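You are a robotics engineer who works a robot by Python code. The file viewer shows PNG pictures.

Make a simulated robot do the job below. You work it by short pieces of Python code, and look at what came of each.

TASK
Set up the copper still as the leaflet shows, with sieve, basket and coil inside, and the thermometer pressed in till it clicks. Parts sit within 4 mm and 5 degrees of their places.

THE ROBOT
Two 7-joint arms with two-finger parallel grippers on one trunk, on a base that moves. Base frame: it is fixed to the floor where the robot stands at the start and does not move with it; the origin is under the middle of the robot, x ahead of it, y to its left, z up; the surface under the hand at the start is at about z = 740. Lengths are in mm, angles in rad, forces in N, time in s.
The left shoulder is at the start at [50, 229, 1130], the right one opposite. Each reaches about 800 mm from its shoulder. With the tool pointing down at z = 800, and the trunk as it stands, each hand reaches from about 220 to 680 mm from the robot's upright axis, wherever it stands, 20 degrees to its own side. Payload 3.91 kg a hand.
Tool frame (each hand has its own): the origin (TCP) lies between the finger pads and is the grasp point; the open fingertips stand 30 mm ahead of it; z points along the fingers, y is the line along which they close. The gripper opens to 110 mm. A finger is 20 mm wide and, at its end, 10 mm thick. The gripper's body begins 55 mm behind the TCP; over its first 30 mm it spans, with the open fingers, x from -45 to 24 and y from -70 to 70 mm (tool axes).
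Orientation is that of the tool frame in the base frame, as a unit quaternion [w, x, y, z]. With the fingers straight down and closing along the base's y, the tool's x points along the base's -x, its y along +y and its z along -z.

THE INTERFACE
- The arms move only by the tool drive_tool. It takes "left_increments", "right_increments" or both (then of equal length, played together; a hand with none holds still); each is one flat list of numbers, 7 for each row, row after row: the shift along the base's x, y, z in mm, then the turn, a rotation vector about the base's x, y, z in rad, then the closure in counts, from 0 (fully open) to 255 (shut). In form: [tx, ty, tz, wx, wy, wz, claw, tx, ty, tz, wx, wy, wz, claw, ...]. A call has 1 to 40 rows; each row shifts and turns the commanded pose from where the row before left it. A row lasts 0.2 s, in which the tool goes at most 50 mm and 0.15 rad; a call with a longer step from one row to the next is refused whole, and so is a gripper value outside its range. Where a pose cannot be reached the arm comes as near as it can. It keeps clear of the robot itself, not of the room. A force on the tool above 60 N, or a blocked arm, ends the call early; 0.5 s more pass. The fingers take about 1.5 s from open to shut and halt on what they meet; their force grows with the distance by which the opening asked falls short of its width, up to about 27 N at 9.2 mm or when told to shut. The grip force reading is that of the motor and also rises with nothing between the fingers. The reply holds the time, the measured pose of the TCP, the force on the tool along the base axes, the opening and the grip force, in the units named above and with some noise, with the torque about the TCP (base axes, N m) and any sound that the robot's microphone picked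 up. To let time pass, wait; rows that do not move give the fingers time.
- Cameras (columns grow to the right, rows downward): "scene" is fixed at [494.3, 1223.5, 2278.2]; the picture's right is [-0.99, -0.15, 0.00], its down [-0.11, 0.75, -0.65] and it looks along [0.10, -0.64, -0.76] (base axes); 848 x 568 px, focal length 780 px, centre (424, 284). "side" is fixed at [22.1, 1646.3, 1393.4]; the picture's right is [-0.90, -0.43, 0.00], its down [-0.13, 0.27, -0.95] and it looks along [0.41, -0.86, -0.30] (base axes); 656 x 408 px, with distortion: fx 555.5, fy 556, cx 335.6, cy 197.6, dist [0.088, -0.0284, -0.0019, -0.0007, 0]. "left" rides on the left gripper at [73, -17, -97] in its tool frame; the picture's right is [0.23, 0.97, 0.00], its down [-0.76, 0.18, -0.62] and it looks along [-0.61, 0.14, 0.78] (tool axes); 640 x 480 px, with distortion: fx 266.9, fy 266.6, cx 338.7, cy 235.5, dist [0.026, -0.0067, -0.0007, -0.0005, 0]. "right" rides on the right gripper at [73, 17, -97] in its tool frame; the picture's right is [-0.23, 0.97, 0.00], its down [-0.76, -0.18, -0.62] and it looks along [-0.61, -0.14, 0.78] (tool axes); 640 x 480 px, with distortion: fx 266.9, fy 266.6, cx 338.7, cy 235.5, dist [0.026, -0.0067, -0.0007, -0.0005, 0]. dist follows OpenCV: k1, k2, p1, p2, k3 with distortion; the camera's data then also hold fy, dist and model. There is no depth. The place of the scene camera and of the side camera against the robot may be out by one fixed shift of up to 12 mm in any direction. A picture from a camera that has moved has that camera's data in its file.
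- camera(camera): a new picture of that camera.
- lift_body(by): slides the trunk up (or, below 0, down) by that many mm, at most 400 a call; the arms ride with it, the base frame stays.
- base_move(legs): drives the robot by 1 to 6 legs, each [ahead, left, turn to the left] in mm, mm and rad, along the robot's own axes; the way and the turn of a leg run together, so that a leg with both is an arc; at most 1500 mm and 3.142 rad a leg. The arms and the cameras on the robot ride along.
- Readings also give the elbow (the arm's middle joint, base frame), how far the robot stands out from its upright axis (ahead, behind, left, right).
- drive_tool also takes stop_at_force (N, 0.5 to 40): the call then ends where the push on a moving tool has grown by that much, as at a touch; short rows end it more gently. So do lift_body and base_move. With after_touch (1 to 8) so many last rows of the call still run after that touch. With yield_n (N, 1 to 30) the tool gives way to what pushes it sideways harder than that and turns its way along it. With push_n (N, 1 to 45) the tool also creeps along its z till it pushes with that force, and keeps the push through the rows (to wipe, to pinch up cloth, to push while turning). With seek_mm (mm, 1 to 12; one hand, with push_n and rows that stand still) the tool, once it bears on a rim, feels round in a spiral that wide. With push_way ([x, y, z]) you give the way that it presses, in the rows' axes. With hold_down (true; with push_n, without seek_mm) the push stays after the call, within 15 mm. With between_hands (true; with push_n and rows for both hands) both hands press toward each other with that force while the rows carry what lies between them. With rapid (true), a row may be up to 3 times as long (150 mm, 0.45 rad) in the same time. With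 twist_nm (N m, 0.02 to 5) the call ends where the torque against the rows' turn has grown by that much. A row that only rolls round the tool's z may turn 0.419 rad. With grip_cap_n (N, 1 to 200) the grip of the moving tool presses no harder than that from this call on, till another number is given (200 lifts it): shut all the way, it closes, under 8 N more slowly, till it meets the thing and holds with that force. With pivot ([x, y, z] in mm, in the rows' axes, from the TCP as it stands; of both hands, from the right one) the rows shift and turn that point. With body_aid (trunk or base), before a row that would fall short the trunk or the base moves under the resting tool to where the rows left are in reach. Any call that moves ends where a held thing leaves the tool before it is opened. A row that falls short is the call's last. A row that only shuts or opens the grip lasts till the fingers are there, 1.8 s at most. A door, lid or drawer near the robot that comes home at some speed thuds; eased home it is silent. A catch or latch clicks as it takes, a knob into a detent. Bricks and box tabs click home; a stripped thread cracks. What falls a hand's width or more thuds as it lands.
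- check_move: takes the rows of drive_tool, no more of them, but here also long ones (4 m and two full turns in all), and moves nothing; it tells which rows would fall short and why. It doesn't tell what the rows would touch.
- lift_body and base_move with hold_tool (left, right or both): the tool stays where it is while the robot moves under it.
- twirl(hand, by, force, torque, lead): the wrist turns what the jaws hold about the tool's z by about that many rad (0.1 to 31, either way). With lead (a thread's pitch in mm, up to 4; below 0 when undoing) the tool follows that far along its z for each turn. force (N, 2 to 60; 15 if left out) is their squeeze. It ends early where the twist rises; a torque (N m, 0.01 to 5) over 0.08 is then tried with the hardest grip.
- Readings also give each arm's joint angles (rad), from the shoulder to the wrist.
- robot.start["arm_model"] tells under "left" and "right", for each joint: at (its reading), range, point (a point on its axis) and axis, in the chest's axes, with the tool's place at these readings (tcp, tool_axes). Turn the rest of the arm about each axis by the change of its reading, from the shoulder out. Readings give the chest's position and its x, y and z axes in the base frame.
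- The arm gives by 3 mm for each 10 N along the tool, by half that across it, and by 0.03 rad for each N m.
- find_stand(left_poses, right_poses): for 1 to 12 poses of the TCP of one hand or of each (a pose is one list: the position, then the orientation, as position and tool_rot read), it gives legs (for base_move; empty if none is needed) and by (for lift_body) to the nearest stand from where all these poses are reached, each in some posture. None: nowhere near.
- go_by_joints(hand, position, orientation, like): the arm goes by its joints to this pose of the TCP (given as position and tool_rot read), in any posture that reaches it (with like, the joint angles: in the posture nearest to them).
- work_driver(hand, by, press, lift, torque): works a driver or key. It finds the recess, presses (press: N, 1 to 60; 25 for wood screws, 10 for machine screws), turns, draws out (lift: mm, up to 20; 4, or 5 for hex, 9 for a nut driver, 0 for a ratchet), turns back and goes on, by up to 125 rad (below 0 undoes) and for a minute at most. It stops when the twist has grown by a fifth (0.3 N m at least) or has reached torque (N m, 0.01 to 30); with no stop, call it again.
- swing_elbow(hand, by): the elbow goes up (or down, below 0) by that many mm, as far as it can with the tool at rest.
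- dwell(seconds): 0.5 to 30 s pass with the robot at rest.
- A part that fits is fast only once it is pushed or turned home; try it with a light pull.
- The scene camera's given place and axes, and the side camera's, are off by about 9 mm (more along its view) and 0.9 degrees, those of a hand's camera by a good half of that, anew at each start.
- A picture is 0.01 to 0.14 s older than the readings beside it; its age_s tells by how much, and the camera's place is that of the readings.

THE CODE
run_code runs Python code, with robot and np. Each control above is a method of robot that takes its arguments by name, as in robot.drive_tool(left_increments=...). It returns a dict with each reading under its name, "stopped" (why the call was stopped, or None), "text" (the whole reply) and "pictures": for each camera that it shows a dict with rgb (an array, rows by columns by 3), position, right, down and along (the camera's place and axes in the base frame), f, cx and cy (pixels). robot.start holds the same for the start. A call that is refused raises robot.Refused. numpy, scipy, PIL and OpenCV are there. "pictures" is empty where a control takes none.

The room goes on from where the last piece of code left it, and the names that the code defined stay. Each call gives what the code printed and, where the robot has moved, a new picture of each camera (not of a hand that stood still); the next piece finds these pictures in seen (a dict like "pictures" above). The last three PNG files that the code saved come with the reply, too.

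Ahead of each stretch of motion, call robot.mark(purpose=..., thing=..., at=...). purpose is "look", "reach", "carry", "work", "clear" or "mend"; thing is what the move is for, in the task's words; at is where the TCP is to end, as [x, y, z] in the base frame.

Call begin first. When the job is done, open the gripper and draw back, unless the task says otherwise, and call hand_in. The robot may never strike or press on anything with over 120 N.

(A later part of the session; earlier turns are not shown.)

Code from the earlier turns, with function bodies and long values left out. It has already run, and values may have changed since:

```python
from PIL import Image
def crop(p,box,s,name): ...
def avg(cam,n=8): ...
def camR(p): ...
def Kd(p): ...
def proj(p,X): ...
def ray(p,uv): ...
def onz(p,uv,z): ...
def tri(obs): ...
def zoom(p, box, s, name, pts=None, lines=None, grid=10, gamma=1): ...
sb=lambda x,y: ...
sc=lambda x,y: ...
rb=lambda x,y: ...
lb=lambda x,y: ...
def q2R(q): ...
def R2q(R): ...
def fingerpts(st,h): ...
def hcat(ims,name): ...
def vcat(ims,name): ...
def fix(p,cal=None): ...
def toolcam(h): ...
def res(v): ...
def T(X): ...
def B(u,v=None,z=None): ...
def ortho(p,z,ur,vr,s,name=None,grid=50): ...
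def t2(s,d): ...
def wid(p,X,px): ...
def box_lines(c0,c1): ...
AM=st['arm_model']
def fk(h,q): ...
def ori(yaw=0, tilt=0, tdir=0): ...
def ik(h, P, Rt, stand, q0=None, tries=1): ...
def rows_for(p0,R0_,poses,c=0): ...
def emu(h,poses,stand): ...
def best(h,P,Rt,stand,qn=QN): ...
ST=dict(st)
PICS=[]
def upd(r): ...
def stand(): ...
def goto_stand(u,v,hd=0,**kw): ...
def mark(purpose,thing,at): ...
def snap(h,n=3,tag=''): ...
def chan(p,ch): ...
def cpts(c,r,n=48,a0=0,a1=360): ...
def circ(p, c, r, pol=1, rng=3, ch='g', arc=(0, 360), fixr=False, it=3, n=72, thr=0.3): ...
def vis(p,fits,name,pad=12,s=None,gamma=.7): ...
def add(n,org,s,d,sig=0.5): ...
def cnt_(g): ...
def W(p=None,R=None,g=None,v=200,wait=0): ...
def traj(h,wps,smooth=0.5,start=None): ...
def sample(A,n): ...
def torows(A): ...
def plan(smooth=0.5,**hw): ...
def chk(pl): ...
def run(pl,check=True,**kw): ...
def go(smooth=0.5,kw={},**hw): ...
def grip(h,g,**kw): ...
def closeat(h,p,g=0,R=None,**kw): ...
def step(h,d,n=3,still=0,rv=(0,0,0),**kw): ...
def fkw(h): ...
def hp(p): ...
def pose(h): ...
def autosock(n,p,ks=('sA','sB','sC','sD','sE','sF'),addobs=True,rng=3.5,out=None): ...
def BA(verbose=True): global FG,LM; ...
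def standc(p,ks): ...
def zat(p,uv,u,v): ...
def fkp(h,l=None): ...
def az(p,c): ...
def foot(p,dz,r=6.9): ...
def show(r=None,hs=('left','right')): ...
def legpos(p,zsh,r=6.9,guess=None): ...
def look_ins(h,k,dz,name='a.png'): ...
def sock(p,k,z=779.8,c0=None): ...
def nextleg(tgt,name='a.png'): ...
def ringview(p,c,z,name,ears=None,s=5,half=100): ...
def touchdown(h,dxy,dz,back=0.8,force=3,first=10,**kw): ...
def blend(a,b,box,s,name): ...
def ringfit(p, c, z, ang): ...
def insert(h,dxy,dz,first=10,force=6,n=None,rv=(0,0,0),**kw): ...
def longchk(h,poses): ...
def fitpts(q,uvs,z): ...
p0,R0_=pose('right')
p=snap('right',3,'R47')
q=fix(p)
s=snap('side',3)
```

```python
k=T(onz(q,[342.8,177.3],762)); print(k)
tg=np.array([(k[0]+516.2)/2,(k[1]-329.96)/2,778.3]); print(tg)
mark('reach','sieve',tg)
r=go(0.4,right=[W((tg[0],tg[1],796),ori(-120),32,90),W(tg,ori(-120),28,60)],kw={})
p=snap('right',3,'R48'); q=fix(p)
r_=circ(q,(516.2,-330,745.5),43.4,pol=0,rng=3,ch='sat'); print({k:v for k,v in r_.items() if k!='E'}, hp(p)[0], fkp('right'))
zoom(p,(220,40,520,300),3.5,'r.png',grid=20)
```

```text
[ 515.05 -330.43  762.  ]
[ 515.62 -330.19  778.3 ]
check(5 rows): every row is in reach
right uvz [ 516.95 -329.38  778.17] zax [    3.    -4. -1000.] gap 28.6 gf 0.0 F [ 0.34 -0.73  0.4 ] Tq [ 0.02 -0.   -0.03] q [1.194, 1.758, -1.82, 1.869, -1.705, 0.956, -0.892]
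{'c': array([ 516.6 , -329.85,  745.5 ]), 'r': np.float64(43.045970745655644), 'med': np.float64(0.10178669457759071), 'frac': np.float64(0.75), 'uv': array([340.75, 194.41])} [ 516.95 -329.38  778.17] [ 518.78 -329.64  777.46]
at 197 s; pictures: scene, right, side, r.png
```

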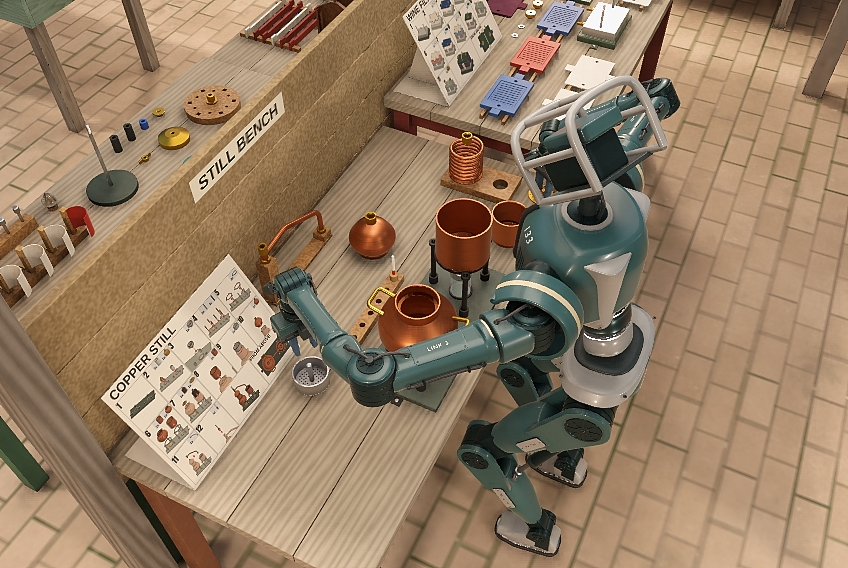

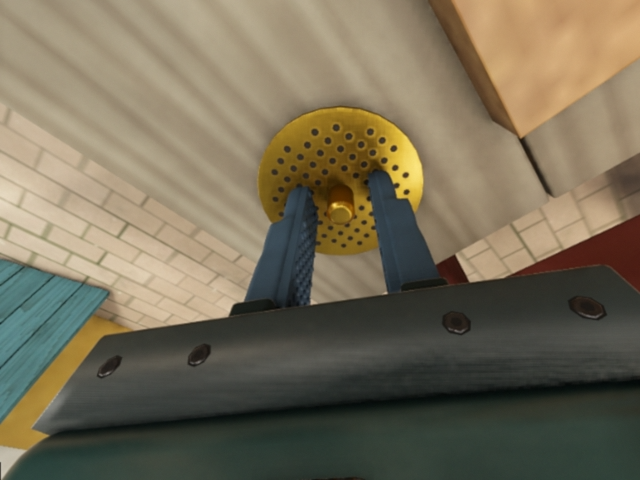

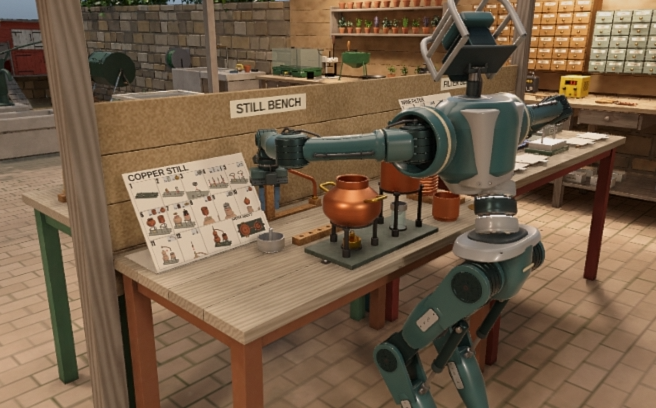

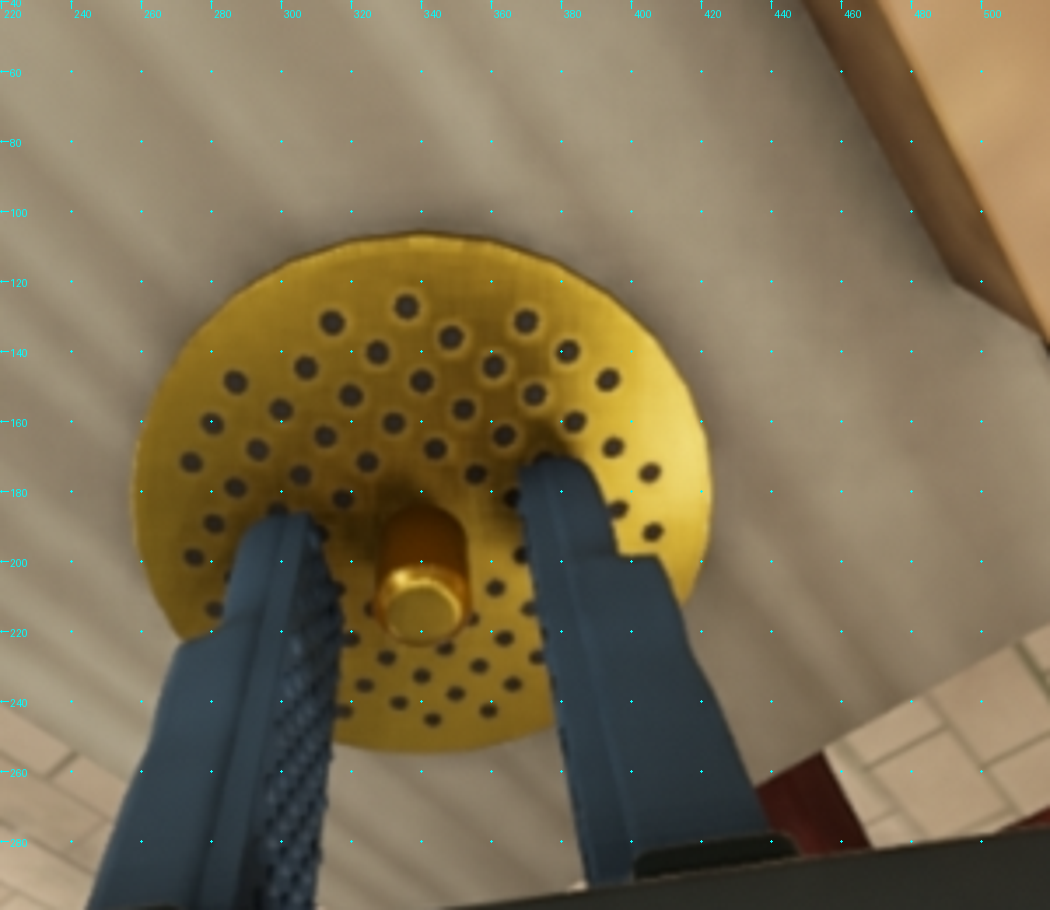

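```python
r=closeat('right',(516.6,-329.8,777.0))
mark('carry','sieve',(578.2,354.5,1030))
r=step('right',(0,0,22),n=3,still=2)
p=snap('right',3,'R49'); q=fix(p); P=hp(p)[0]
r_=circ(q,(P[0],P[1],P[2]-32.5),43.4,pol=0,rng=3,ch='sat'); print({k:v for k,v in r_.items() if k!='E'}, P, fkp('right'))
zoom(p,(220,40,520,300),3.5,'r.png',grid=20)
```

```text
right uvz [ 518.25 -329.3   776.64] zax [    4.    -4. -1000.] gap 12.8 gf 26.8 F [ 0.75 -0.7   0.2 ] Tq [-0.    0.01  0.  ] q [1.192, 1.754, -1.822, 1.868, -1.705, 0.953, -0.892]
right uvz [ 518.57 -330.33  798.03] zax [    6.    -2. -1000.] gap 12.8 gf 26.3 F [-0.23 -1.23 -0.6 ] Tq [0.02 0.03 0.01] q [1.237, 1.801, -1.787, 1.904, -1.689, 1.033, -0.911]
{'left_mean force': [-0.13, -0.54, -0.18], 'right_mean force': [-0.32, 0.3, -0.95]}
{'c': array([ 519.15, -330.97,  765.53]), 'r': np.float64(43.40727367563186), 'med': np.float64(0.19278919520547788), 'frac': np.float64(0.7777777777777778), 'uv': array([342.25, 193.88])} [ 518.57 -330.33  798.03] [ 518.4  -330.06  797.04]
at 199 s; pictures: scene, right, side, r.png
```

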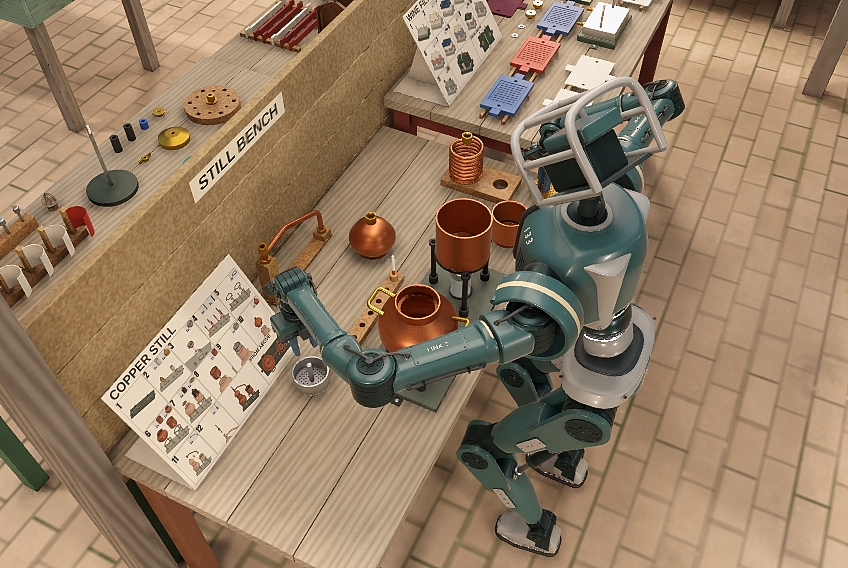

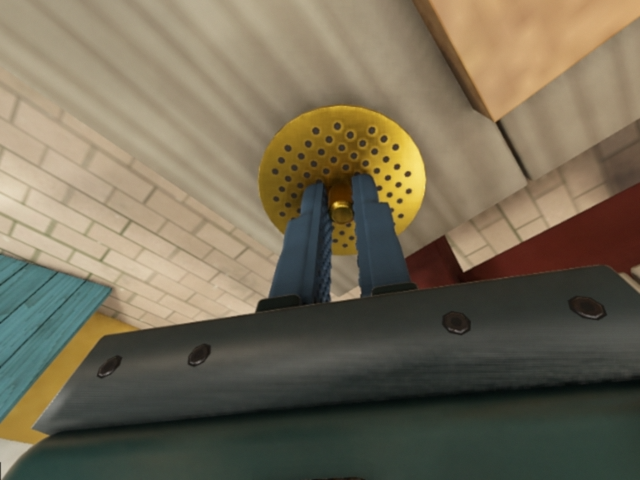

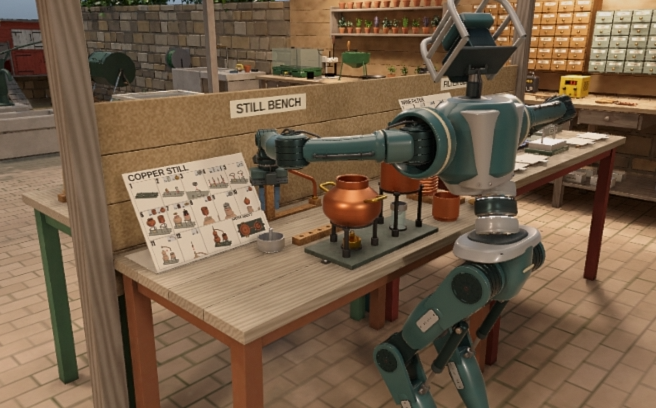

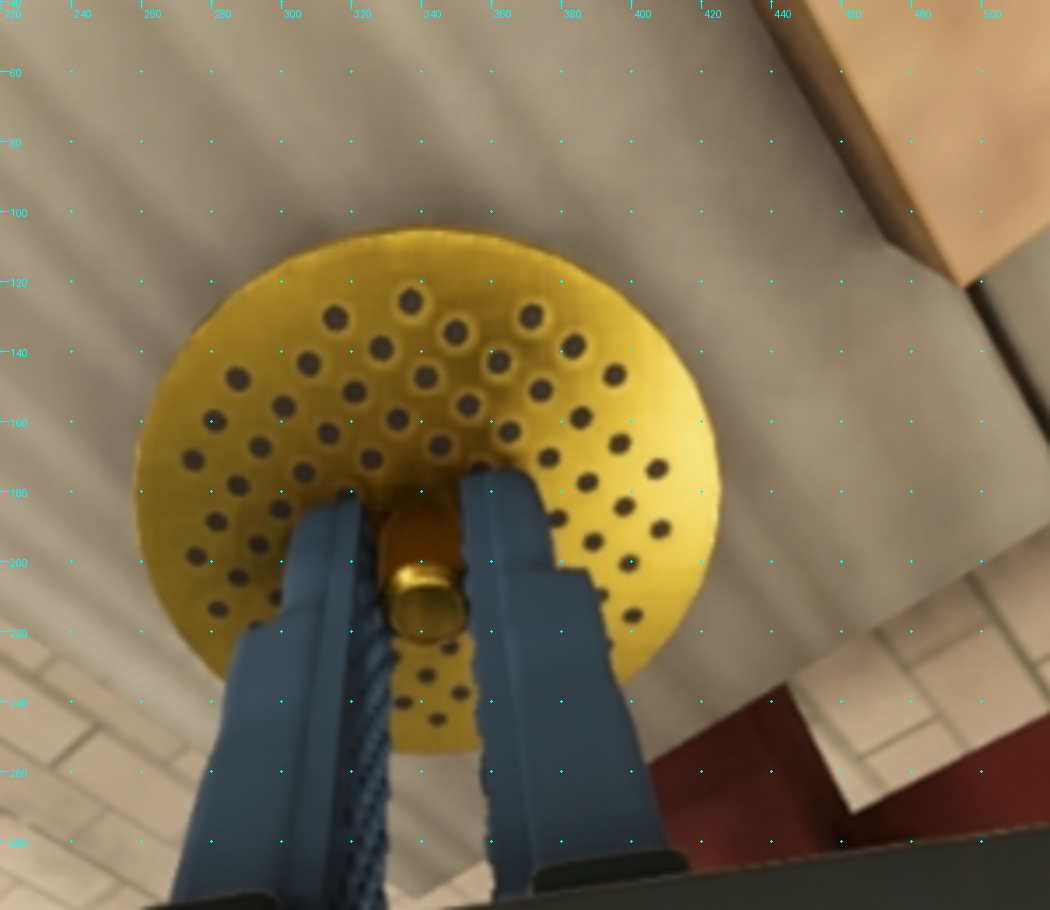

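```python
print('left elbow',T(ST['left_elbow']))
r=go(0.5,right=[W((522,-322,870),ori(-120),0,150),W((560,-70,1075),ori(-120),0,220),W((578,260,1078),ori(-120),0,220),W((577.8,355,1058),ori(-120),0,170),W((577.8,355,1028),ori(-120),0,90)])
p=snap('right',3,'R50'); q=fix(p); P=hp(p)[0]
r_=circ(q,(P[0]+.5,P[1]-.6,P[2]-32.5),43.4,pol=0,rng=2,ch='sat'); print({k:v for k,v in r_.items() if k!='E'}, P, fkp('right'))
zoom(p,(220,40,520,300),3.5,'r.png',grid=20)
```

```text
left elbow [ 523.65  650.88 1114.9 ]
check(25 rows): every row is in reach
right uvz [ 576.07  357.29 1027.63] zax [    3.     4. -1000.] gap 12.8 gf 26.7 F [ 0.03 -0.41 -1.3 ] Tq [-0.01 -0.    0.02] q [1.815, -0.239, -1.511, 1.452, -1.337, 1.597, 0.653]
{'c': array([576.06, 356.7 , 995.13]), 'r': np.float64(43.47070890912587), 'med': np.float64(0.28154521276458055), 'frac': np.float64(0.5833333333333334), 'uv': array([341.71, 194.65])} [ 576.07  357.29 1027.63] [ 576.88  357.26 1027.44]
at 205 s; pictures: scene, right, side, r.png
```

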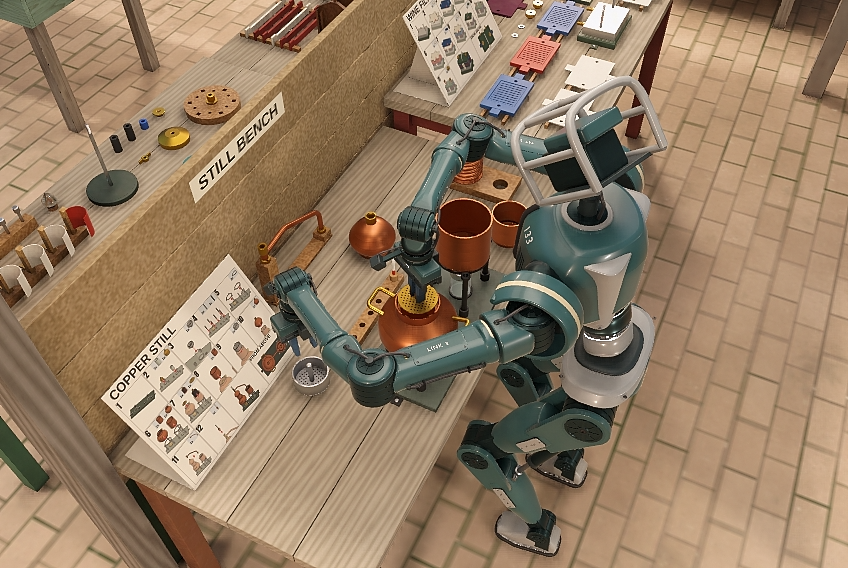

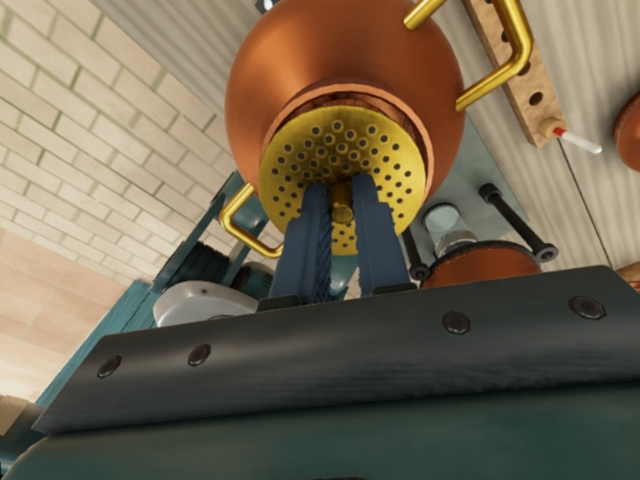

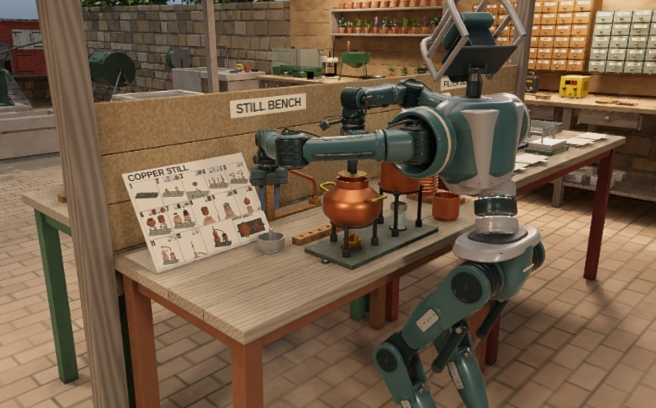

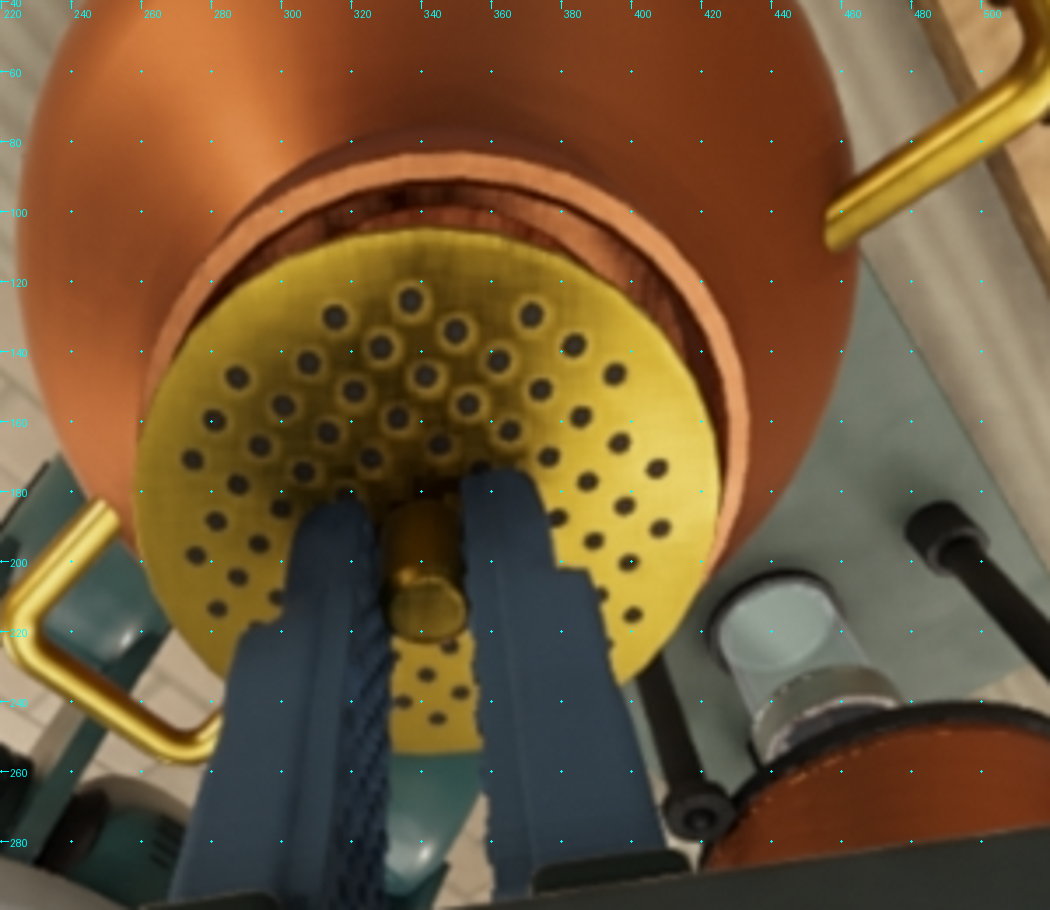

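```python
L=[]
for z in (975,977,979):
    a=circ(q,(578.2,354.5,z),49.4,pol=-1,rng=3,ch='g',arc=(-30,150)); b=circ(q,(578.2,354.5,z),45,pol=1,rng=2.5,ch='g',arc=(-20,135))
    print(z,np.round(a['c'],2),round(a['r'],2),round(a['frac'],2),'|',np.round(b['c'],2),round(b['r'],2),round(b['frac'],2))
    if z==977: L=[proj(q,B(*e))[0] for e in a['E']]+[proj(q,B(*e))[0] for e in b['E']]
zoom(p,(240,60,460,260),4.5,'r.png',grid=0,pts=L[::3])
```

```text
975 [576.49 353.36 975.  ] 50.69 0.79 | [576.33 353.2  975.  ] 47.83 0.85
977 [577.11 354.11 977.  ] 50.01 0.79 | [576.97 353.99 977.  ] 47.17 0.85
979 [577.74 354.9  979.  ] 49.3 0.79 | [577.61 354.77 979.  ] 46.5 0.85
at 205 s; pictures: r.png
```

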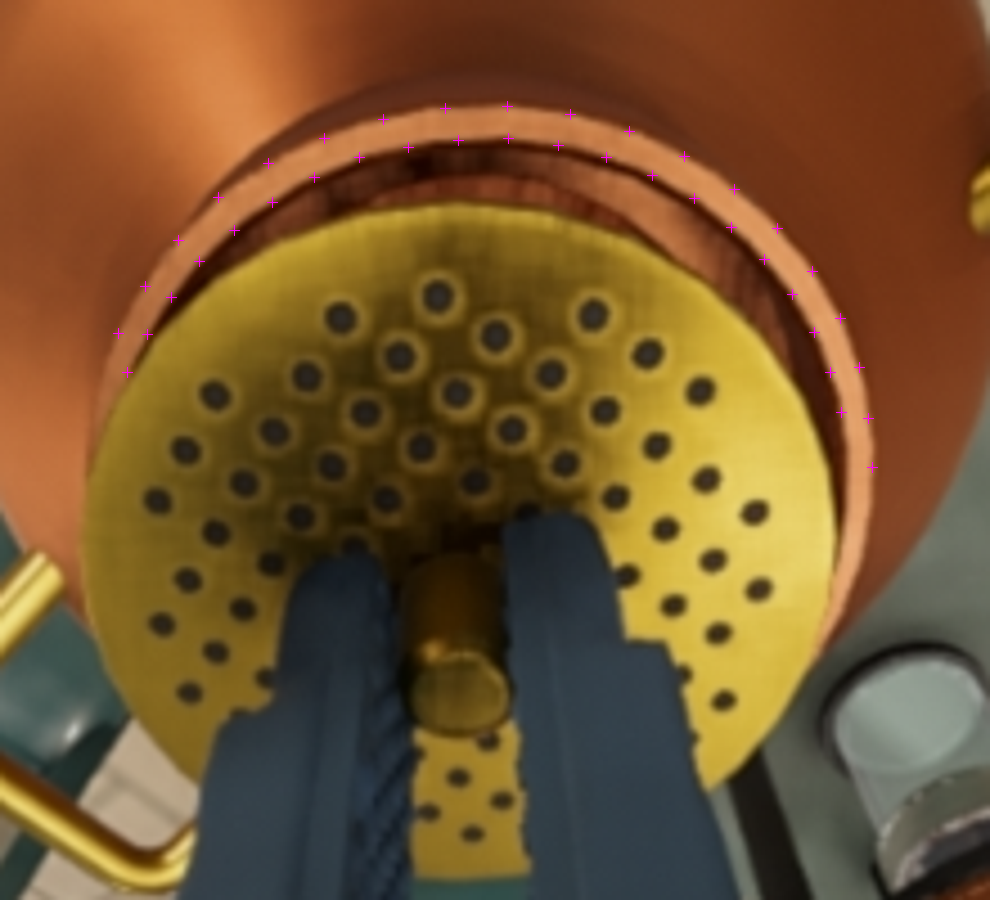

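```python
mark('carry','sieve',(577.4,355.2,989))
r=insert('right',(1.2,-2.1),50,first=10,force=4)
p=snap('right',3,'R51'); q=fix(p); P=hp(p)[0]
a=circ(q,(578.2,354.5,978.5),49.4,pol=-1,rng=3,ch='g',arc=(-30,150)); print(np.round(a['c'],2),a['r'])
zoom(p,(190,40,520,300),3.2,'r.png',grid=20)
```

```text
STOPPED: stopped in row 10 (right hand): the force on the tool changed by as much as was asked; the
right uvz [578.82 353.69 991.71] zax [    3.     3. -1000.] gap 12.8 gf 26.9 F [-0.63  0.32  0.  ] Tq [ 0.02 -0.    0.  ] q [1.758, -0.227, -1.574, 1.489, -1.388, 1.538, 0.663]
travel 36.2 fk [578.75 353.8  991.25]
[578.  354.3 978.5] 49.79851350012441
at 207 s; pictures: scene, right, side, r.png
```

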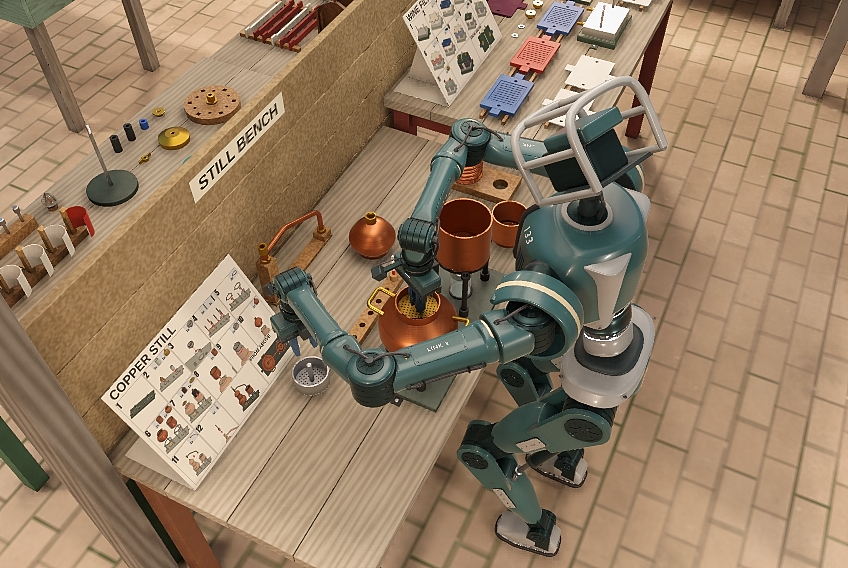

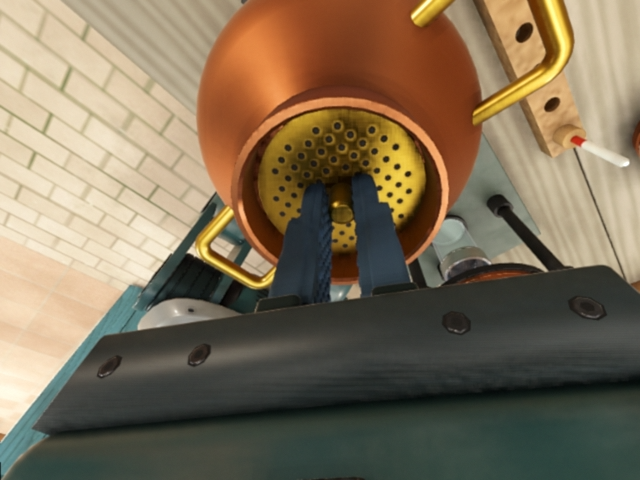

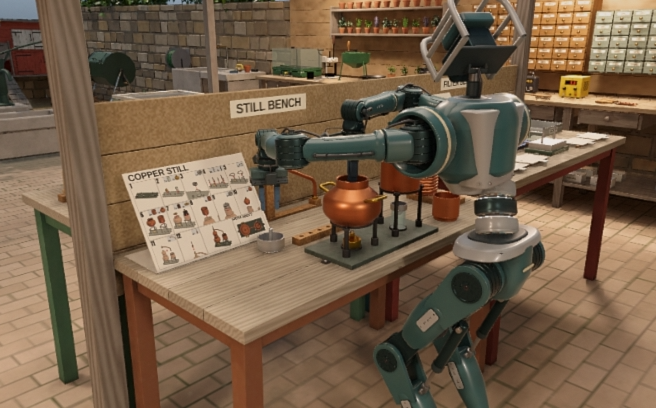

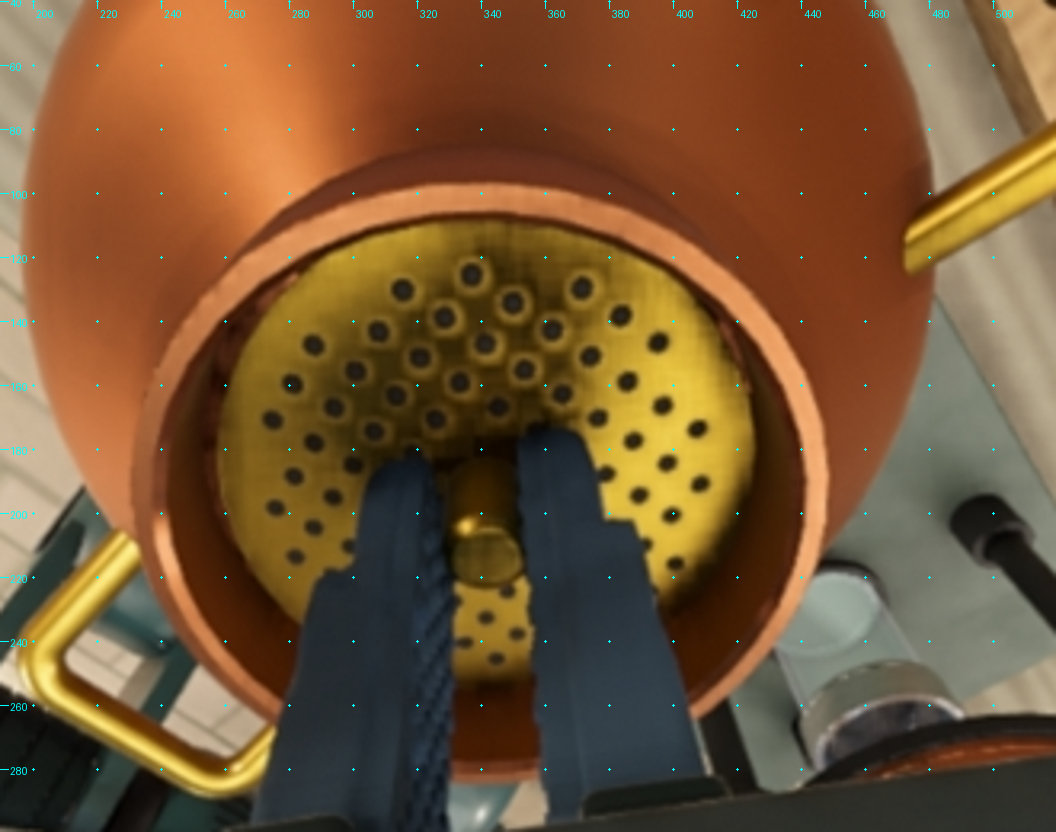

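```python
for yw in (-90,-120,-150,-180):
    print(yw); longchk('right',[((578,354,1075),ori(-120)),((700,-100,1075),ori((yw-120)/2)),((747.6,-296,950),ori(yw)),((747.6,-296,910),ori(yw)),((747.6,-296,960),ori(yw)),((640,-30,1210),ori(yw)),((578,114.7,1210),ori(yw)),((578,114.7,1050),ori(yw))])
    for P_ in ((747.6,-296,910),(578,114.7,1210),(578,114.7,1050)):
        e,qq,el=best('right',P_,ori(yw),(259.6,191.5,0,1130)); print('  ',e,np.round(qq,2),el)
print(np.round(AM['right']['range'],2))
# older pictures of coil
for i,pp in enumerate(PICS):
    if pp['cam']=='right':
        uv=proj(fix(pp),B(747.6,-296,880))[0]; d=np.linalg.norm(T(pp['position'])-[747.6,-296,880]); 
        fr=((B(747.6,-296,880)-pp['position'])@pp['along'])>0
        if fr and 40<uv[0]<600 and 20<uv[1]<300 and d<420: print(i,pp['tag'],np.round(uv),round(d),np.round(T(pp['position'])))
```

```text
-90
every row is in reach
   0.0 [ 1.52  1.17 -1.59  1.3  -1.57  1.5  -1.44] [ 448. -315. 1122.]
   0.0 [ 2.4   0.5  -1.62  1.8  -0.78  1.73 -0.22] [ 500. -169. 1338.]
   0.0 [ 2.08  0.55 -1.7   2.14 -1.12  1.47 -0.03] [ 550. -184. 1262.]
-120
every row is in reach
   0.0 [ 1.52  1.17 -1.59  1.3  -1.57  1.5  -0.92] [ 448. -315. 1122.]
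   0.0 [ 2.41  0.5  -1.63  1.8  -0.77  1.73  0.3 ] [ 500. -169. 1338.]
   0.0 [ 2.09  0.55 -1.7   2.14 -1.12  1.47  0.49] [ 549. -184. 1263.]
-150
every row is in reach
   0.0 [ 1.52  1.17 -1.59  1.3  -1.57  1.5  -0.39] [ 448. -315. 1122.]
   0.0 [ 2.41  0.5  -1.63  1.8  -0.77  1.73  0.82] [ 499. -169. 1338.]
   0.0 [ 2.09  0.55 -1.7   2.14 -1.12  1.46  1.01] [ 549. -184. 1263.]
-180
every row is in reach
   0.0 [ 1.52  1.17 -1.59  1.3  -1.57  1.5   0.13] [ 448. -315. 1122.]
   0.0 [ 2.41  0.5  -1.63  1.8  -0.77  1.73  1.34] [ 498. -169. 1339.]
   0.0 [ 2.1   0.55 -1.71  2.14 -1.12  1.46  1.53] [ 548. -183. 1265.]
[[-1.15  2.97]
 [-0.4   2.57]
 [-2.57  2.57]
 [ 0.03  2.51]
 [-2.86  2.86]
 [-2.01  2.01]
 [-3.    3.  ]]
4 standA [374. 208.] 312 [ 920. -295. 1140.]
7 after drop [432. 275.] 248 [ 930. -254. 1042.]
at 207 s; pictures: scene, side
```

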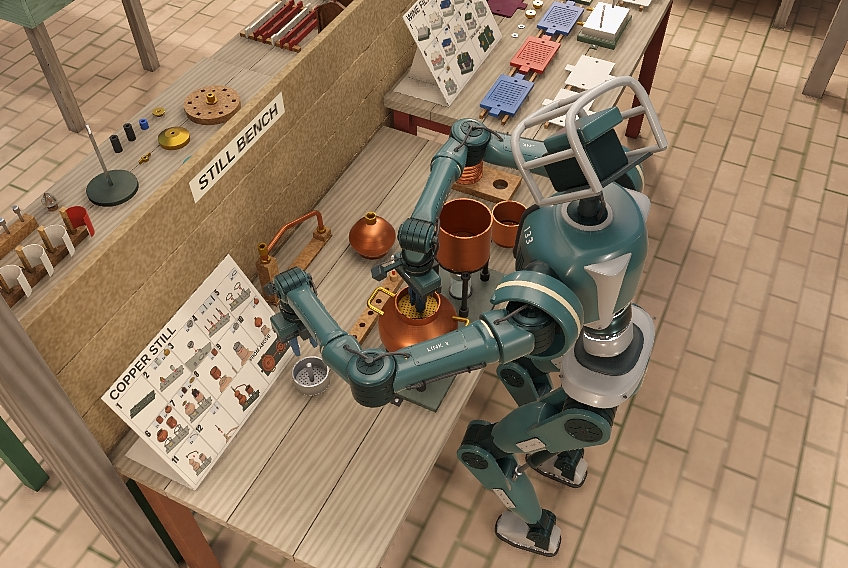

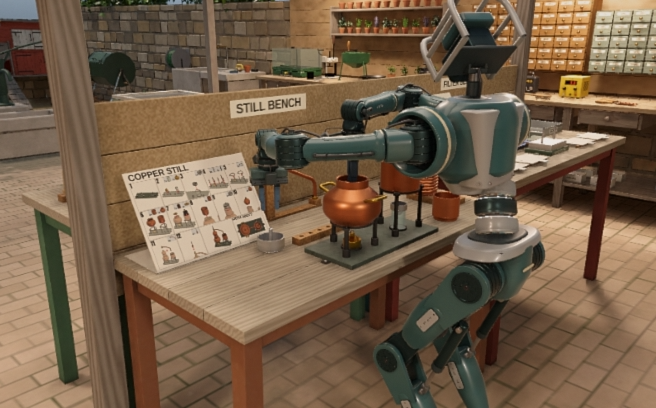

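```python
pp=PICS[4]; qq=fix(pp)
pts=[proj(qq,B(747.6+dx,-296+dy,880))[0] for dx,dy in((0,0),(40,0),(50,0),(0,40))]
zoom(pp,(300,130,450,280),6,'a.png',grid=0,pts=pts)
pl=snap('left',3,'Lhover'); Image.fromarray(pl['rgb']).resize((1280,960),Image.BICUBIC).save('l.png')
print([ (i,x['cam'],x['tag']) for i,x in enumerate(PICS)])
```

```text
[(0, 'left', 'start'), (1, 'right', 'start'), (2, 'right', 'turned'), (3, 'left', 'standA'), (4, 'right', 'standA'), (5, 'right', 'at burner'), (6, 'right', 'burner held'), (7, 'right', 'after drop'), (8, 'left', 'mid'), (9, 'right', 'at burner 2'), (10, 'right', 'burner held 2'), (11, 'right', 'burner lifted'), (12, 'right', 'over plate'), (13, 'left', 'near glass'), (14, 'right', 'over ringL'), (15, 'left', 'over glass'), (16, 'right', 'ring low'), (17, 'left', 'at glass'), (18, 'right', 'burner down'), (19, 'right', 'burner free'), (20, 'left', 'glass held'), (21, 'left', 'glass over ring'), (22, 'right', 'over funnel'), (23, 'left', 'glass low'), (24, 'right', 'at funnel'), (25, 'left', 'glass down'), (26, 'right', 'funnel held'), (27, 'right', 'funnel over glass'), (28, 'left', 'over leg1'), (29, 'right', 'funnel low'), (30, 'left', 'at leg1'), (31, 'right', 'funnel down'), (32, 'right', 'funnel free'), (33, 'left', 'leg1 gripped'), (34, 'left', 'leg1 over sF'), (35, 'left', 'leg1 in'), (36, 'left', 'at leg2'), (37, 'left', 'leg2 gripped'), (38, 'left', 'over sD'), (39, 'left', 'leg2 in'), (40, 'left', 'at leg3'), (41, 'left', 'over sE'), (42, 'left', 'leg3 in'), (43, 'right', 'over leg6'), (44, 'left', 'over pot'), (45, 'right', 'at leg6'), (46, 'right', 'leg6 gripped'), (47, 'right', 'over sB'), (48, 'right', 'over sB'), (49, 'right', 'at leg'), (50, 'right', 'over sC'), (51, 'right', 'at leg'), (52, 'right', 'over sA'), (53, 'right',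 'leg4 in'), (54, 'right', 'over ring1'), (55, 'right', 'at ring1'), (56, 'right', 'ring1 gripped'), (57, 'right', 'ring1 lifted'), (58, 'right', 'ring1 over legs'), (59, 'right', 'ring1 down'), (60, 'right', 'ring1 free'), (61, 'right', 'over ring2'), (62, 'right', 'ring2 gripped'), (63, 'right', 'ring2 over legs'), (64, 'right', 'ring2 down'), (65, 'right', 'ring2 free'), (66, 'left', 'over pot'), (67, 'left', 'at pot'), (68, 'left', 'pot gripped'), (69, 'left', 'pot lifted'), (70, 'left', 'pot over ring'), (71, 'left', 'pot down'), (72, 'left', 'pot free'), (73, 'right', 'over bucket'), (74, 'right', 'at bucket'), (75, 'right', 'bucket gripped'), (76, 'right', 'bucket lifted'), (77, 'right', 'bucket over ring'), (78, 'right', 'chk'), (79, 'right', 'R46'), (80, 'right', 'R47'), (81, 'right', 'R48'), (82, 'right', 'R49'), (83, 'right', 'R50'), (84, 'right', 'R51'), (85, 'left', 'Lhover')]
at 207 s; pictures: a.png, l.png
```

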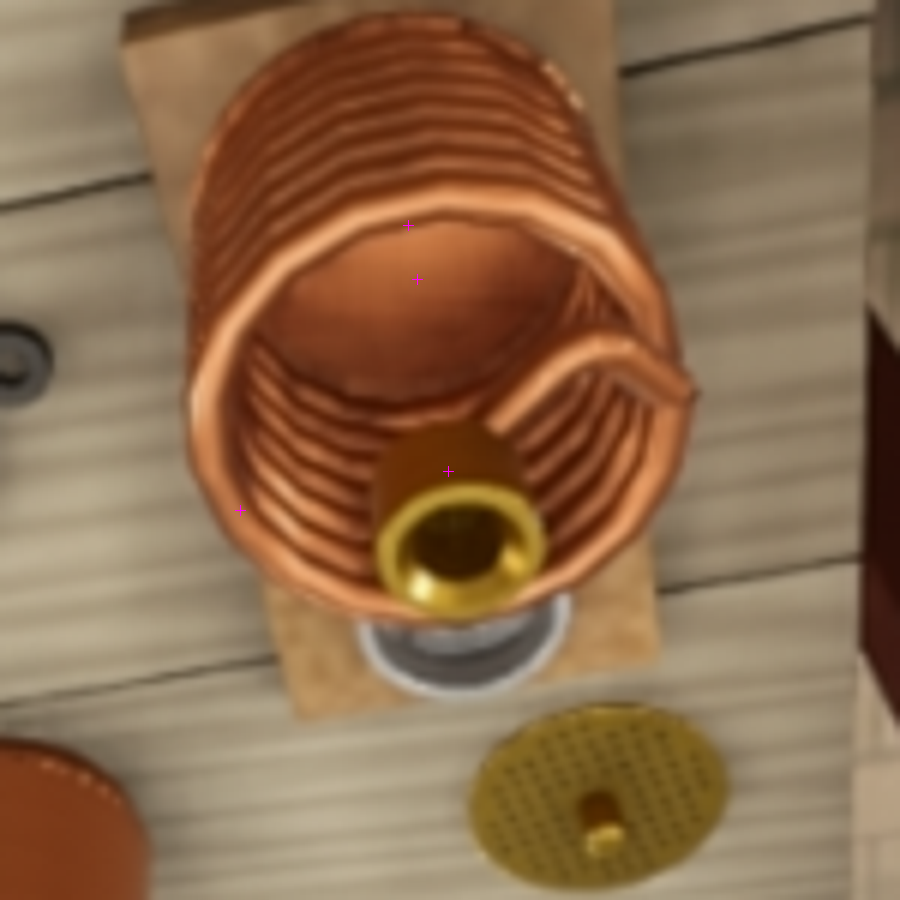

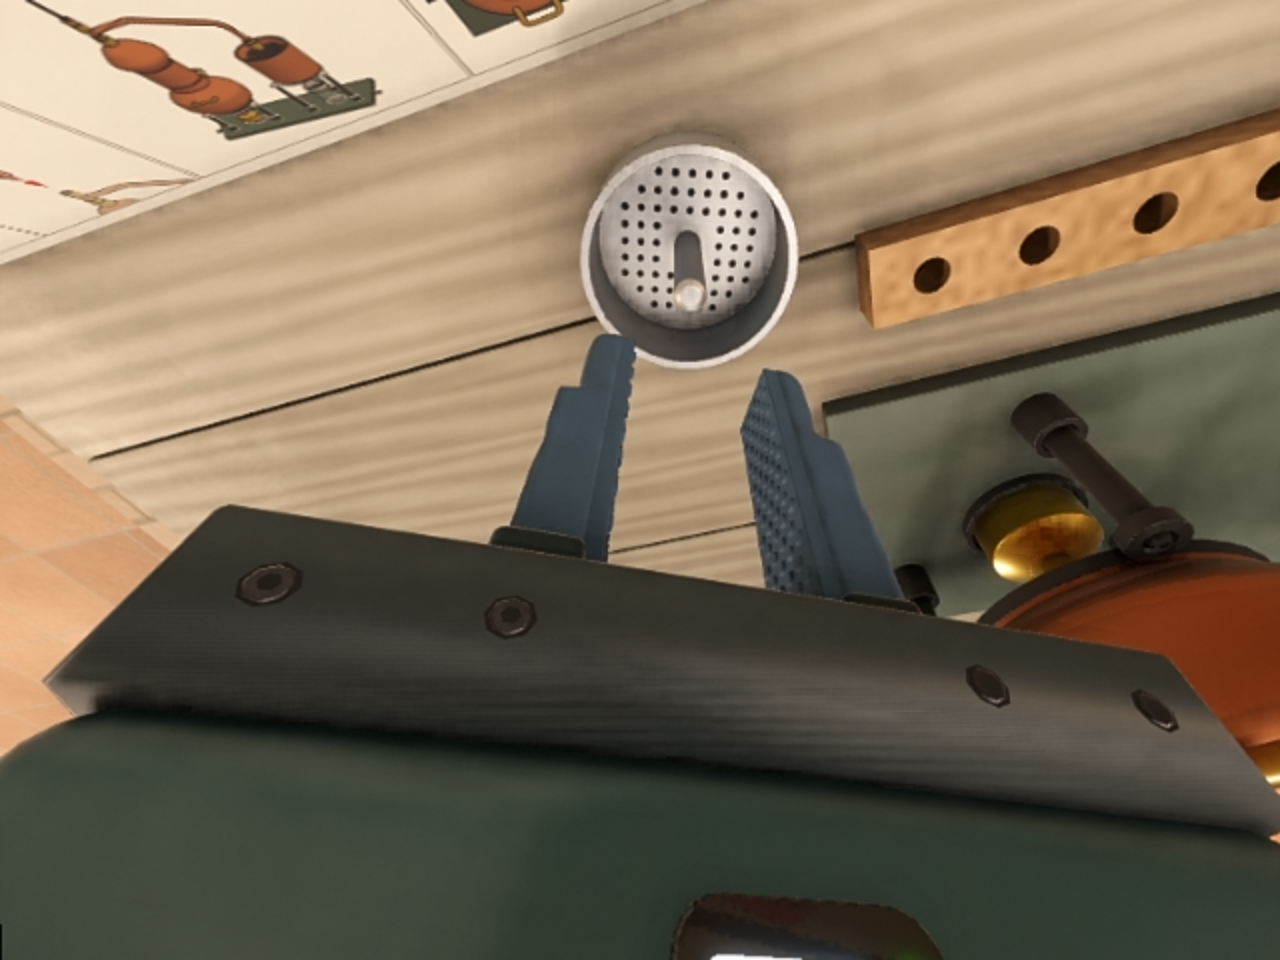

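```python
mark('clear','sieve',(578.5,354,1060))
grip('right',26)
p0,R0_=pose('right')
ps=snap('right',2,'R52 sieve free')
mark('reach','coil',(747.6,-296,948))
r=go(0.5,right=[W((p0[0],p0[1],1045),ori(-120),28,130),W((590,260,1078),ori(-117),34,200),W((660,-30,1075),ori(-103),44,225),W((747.6,-290,1000),ori(-90),46,220),W((747.6,-296,948),ori(-90),46,120)])
p=snap('right',3,'R53'); q=fix(p); P=hp(p)[0]
a=circ(q,(747.6,-296,903),14.5,pol=-1,rng=3,ch='g'); print(np.round(a['c'],2),a['r'],a['frac'])
zoom(p,(220,40,520,300),3.5,'r.png',grid=20,pts=[proj(q,B(*e))[0] for e in a['E'][::4]])
zoom(ps,(190,40,520,300),3,'r0.png',grid=0)
```

```text
right uvz [579.34 353.94 991.3 ] zax [    2.     3. -1000.] gap 26.0 gf 0.0 F [-0.53  0.67  1.  ] Tq [-0.02 -0.04  0.  ] q [1.758, -0.223, -1.574, 1.492, -1.388, 1.538, 0.663]
{'left_mean force': [0.18, 0.03, -0.1], 'right_mean force': [-0.25, 0.38, 0.27]}
check(23 rows): every row is in reach
right uvz [ 745.96 -296.33  949.44] zax [    1.    -6. -1000.] gap 46.1 gf 0.1 F [-0.82  0.26  0.  ] Tq [-0.01 -0.    0.01] q [1.557, 1.185, -1.531, 1.319, -1.59, 1.597, -1.429]
[ 748.07 -297.51  903.  ] 14.688628801908656 0.9861111111111112
at 213 s; pictures: scene, right, side, r.png, r0.png
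```

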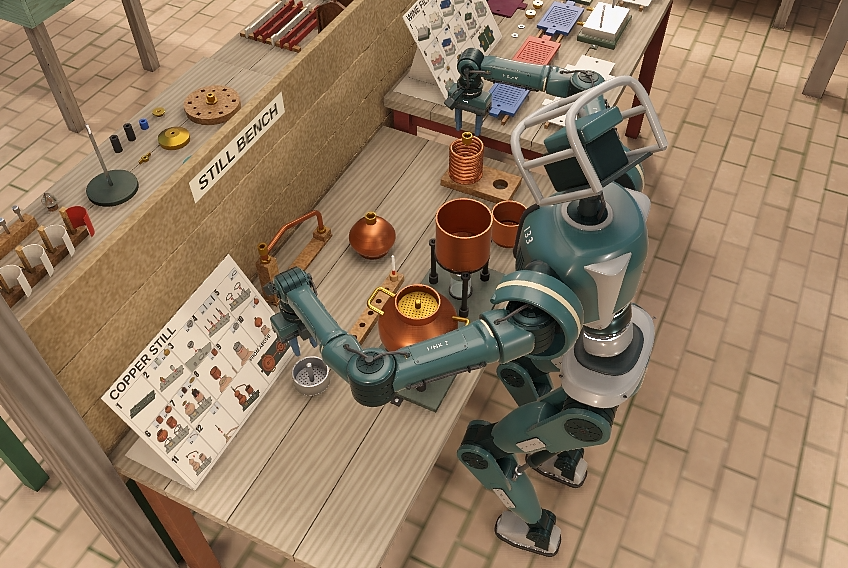

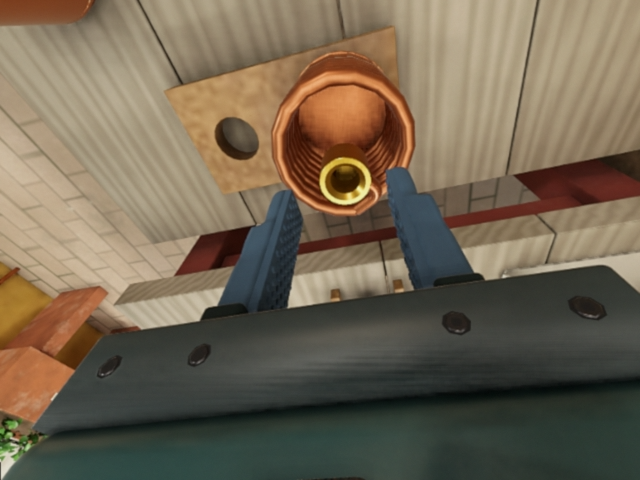

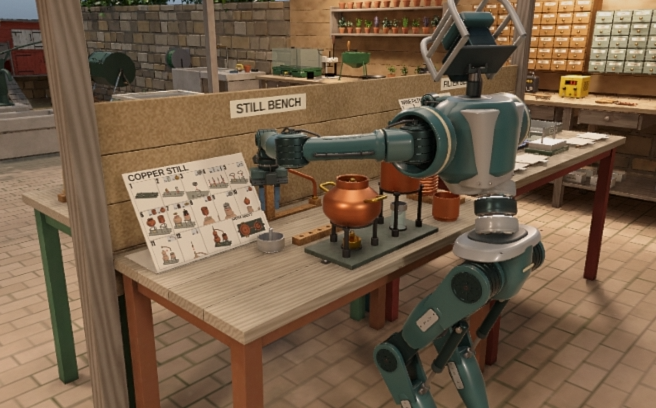

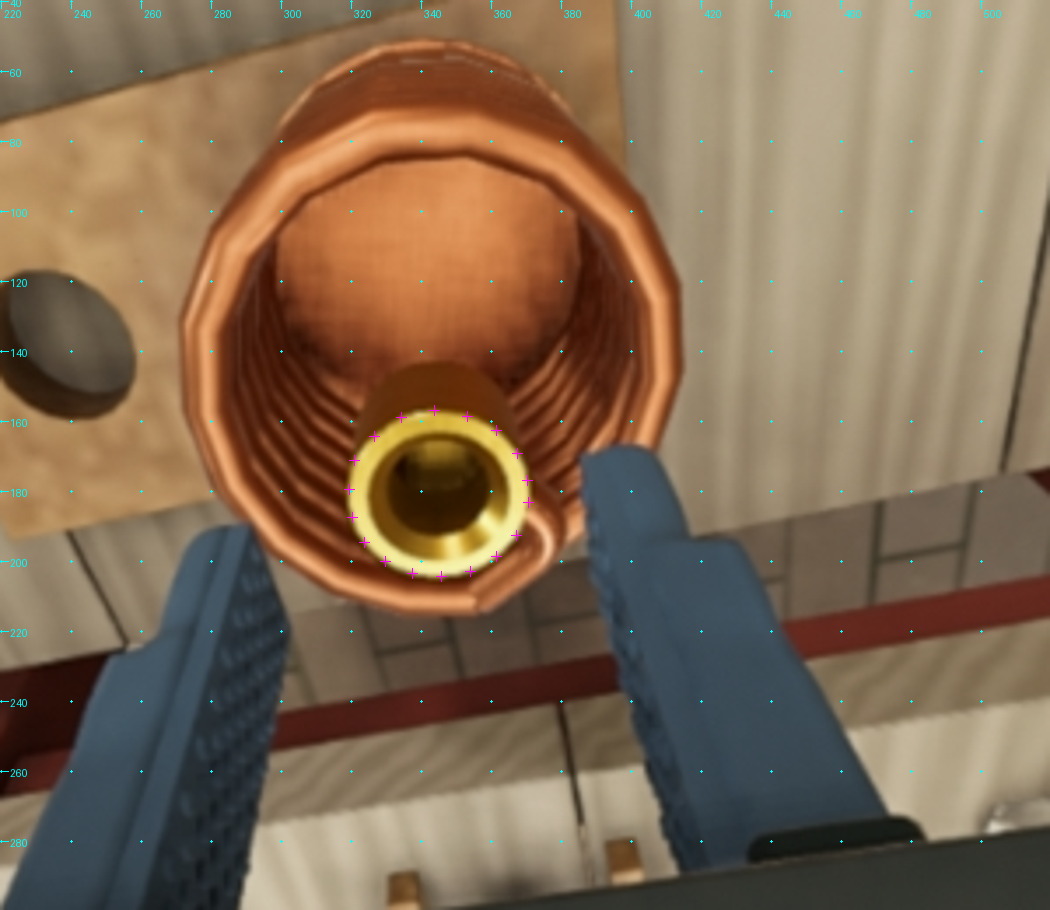

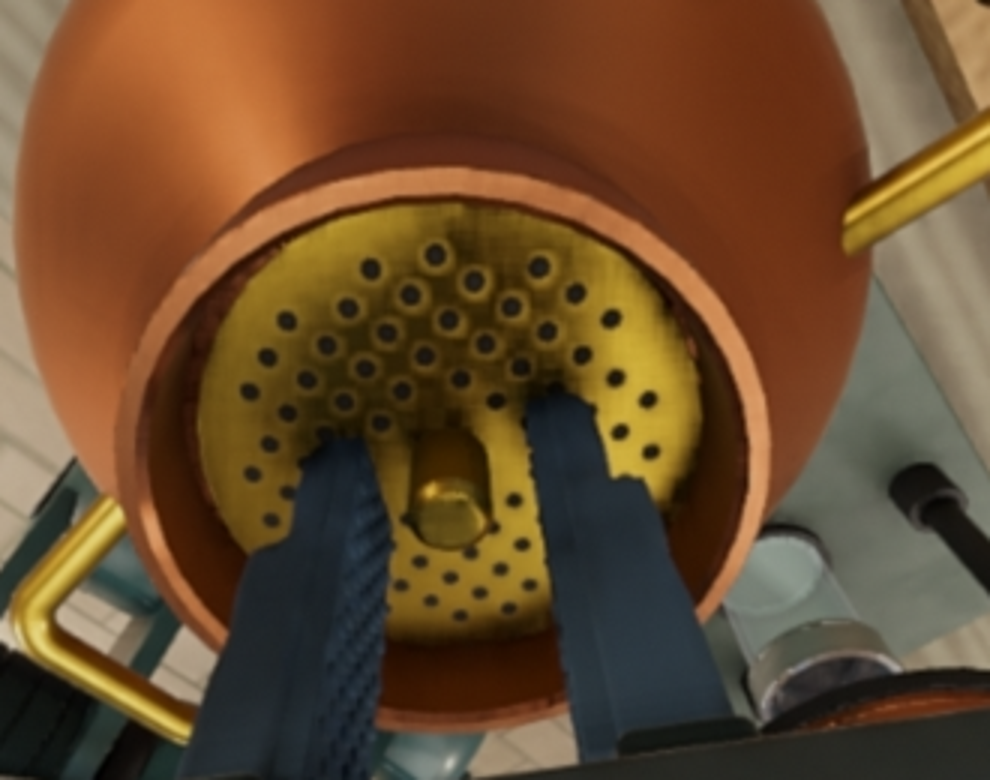

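```python
c0=a['c'][:2]
for z in np.arange(870,890,2.): 
    e=T(onz(q,[343,143],z)); print(z,round(np.linalg.norm(e[:2]-c0),1),end=' | ')
print()
q4=fix(PICS[4])
X,res=tri([(q,[376.5,194]),(q4,[300+600/6-.5,130+350/6-.5])]); print('tube bend',T(X),res)
X,res=tri([(q,[356,211]),(q4,[300+680/6-.5,130+392/6-.5])]); print('tube end',T(X),res)
X,res=tri([(q,a['uv']),(q4,[300+462/6-.5,130+551/6-.5])]); print('socket',T(X),res)
```

```text
870.0 10.6 | 872.0 11.3 | 874.0 12.0 | 876.0 12.7 | 878.0 13.4 | 880.0 14.2 | 882.0 14.9 | 884.0 15.6 | 886.0 16.3 | 888.0 17.0 | 
tube bend [ 765.31 -325.53  876.02] [-0.2  0.5 -0.6 -0.4]
tube end [ 748.24 -341.    868.53] [-0.1  0.1 -0.2 -0.1]
socket [ 748.41 -295.57  906.85] [-0.  0. -0. -0.]
at 213 s; pictures: none, as the robot has not moved
```

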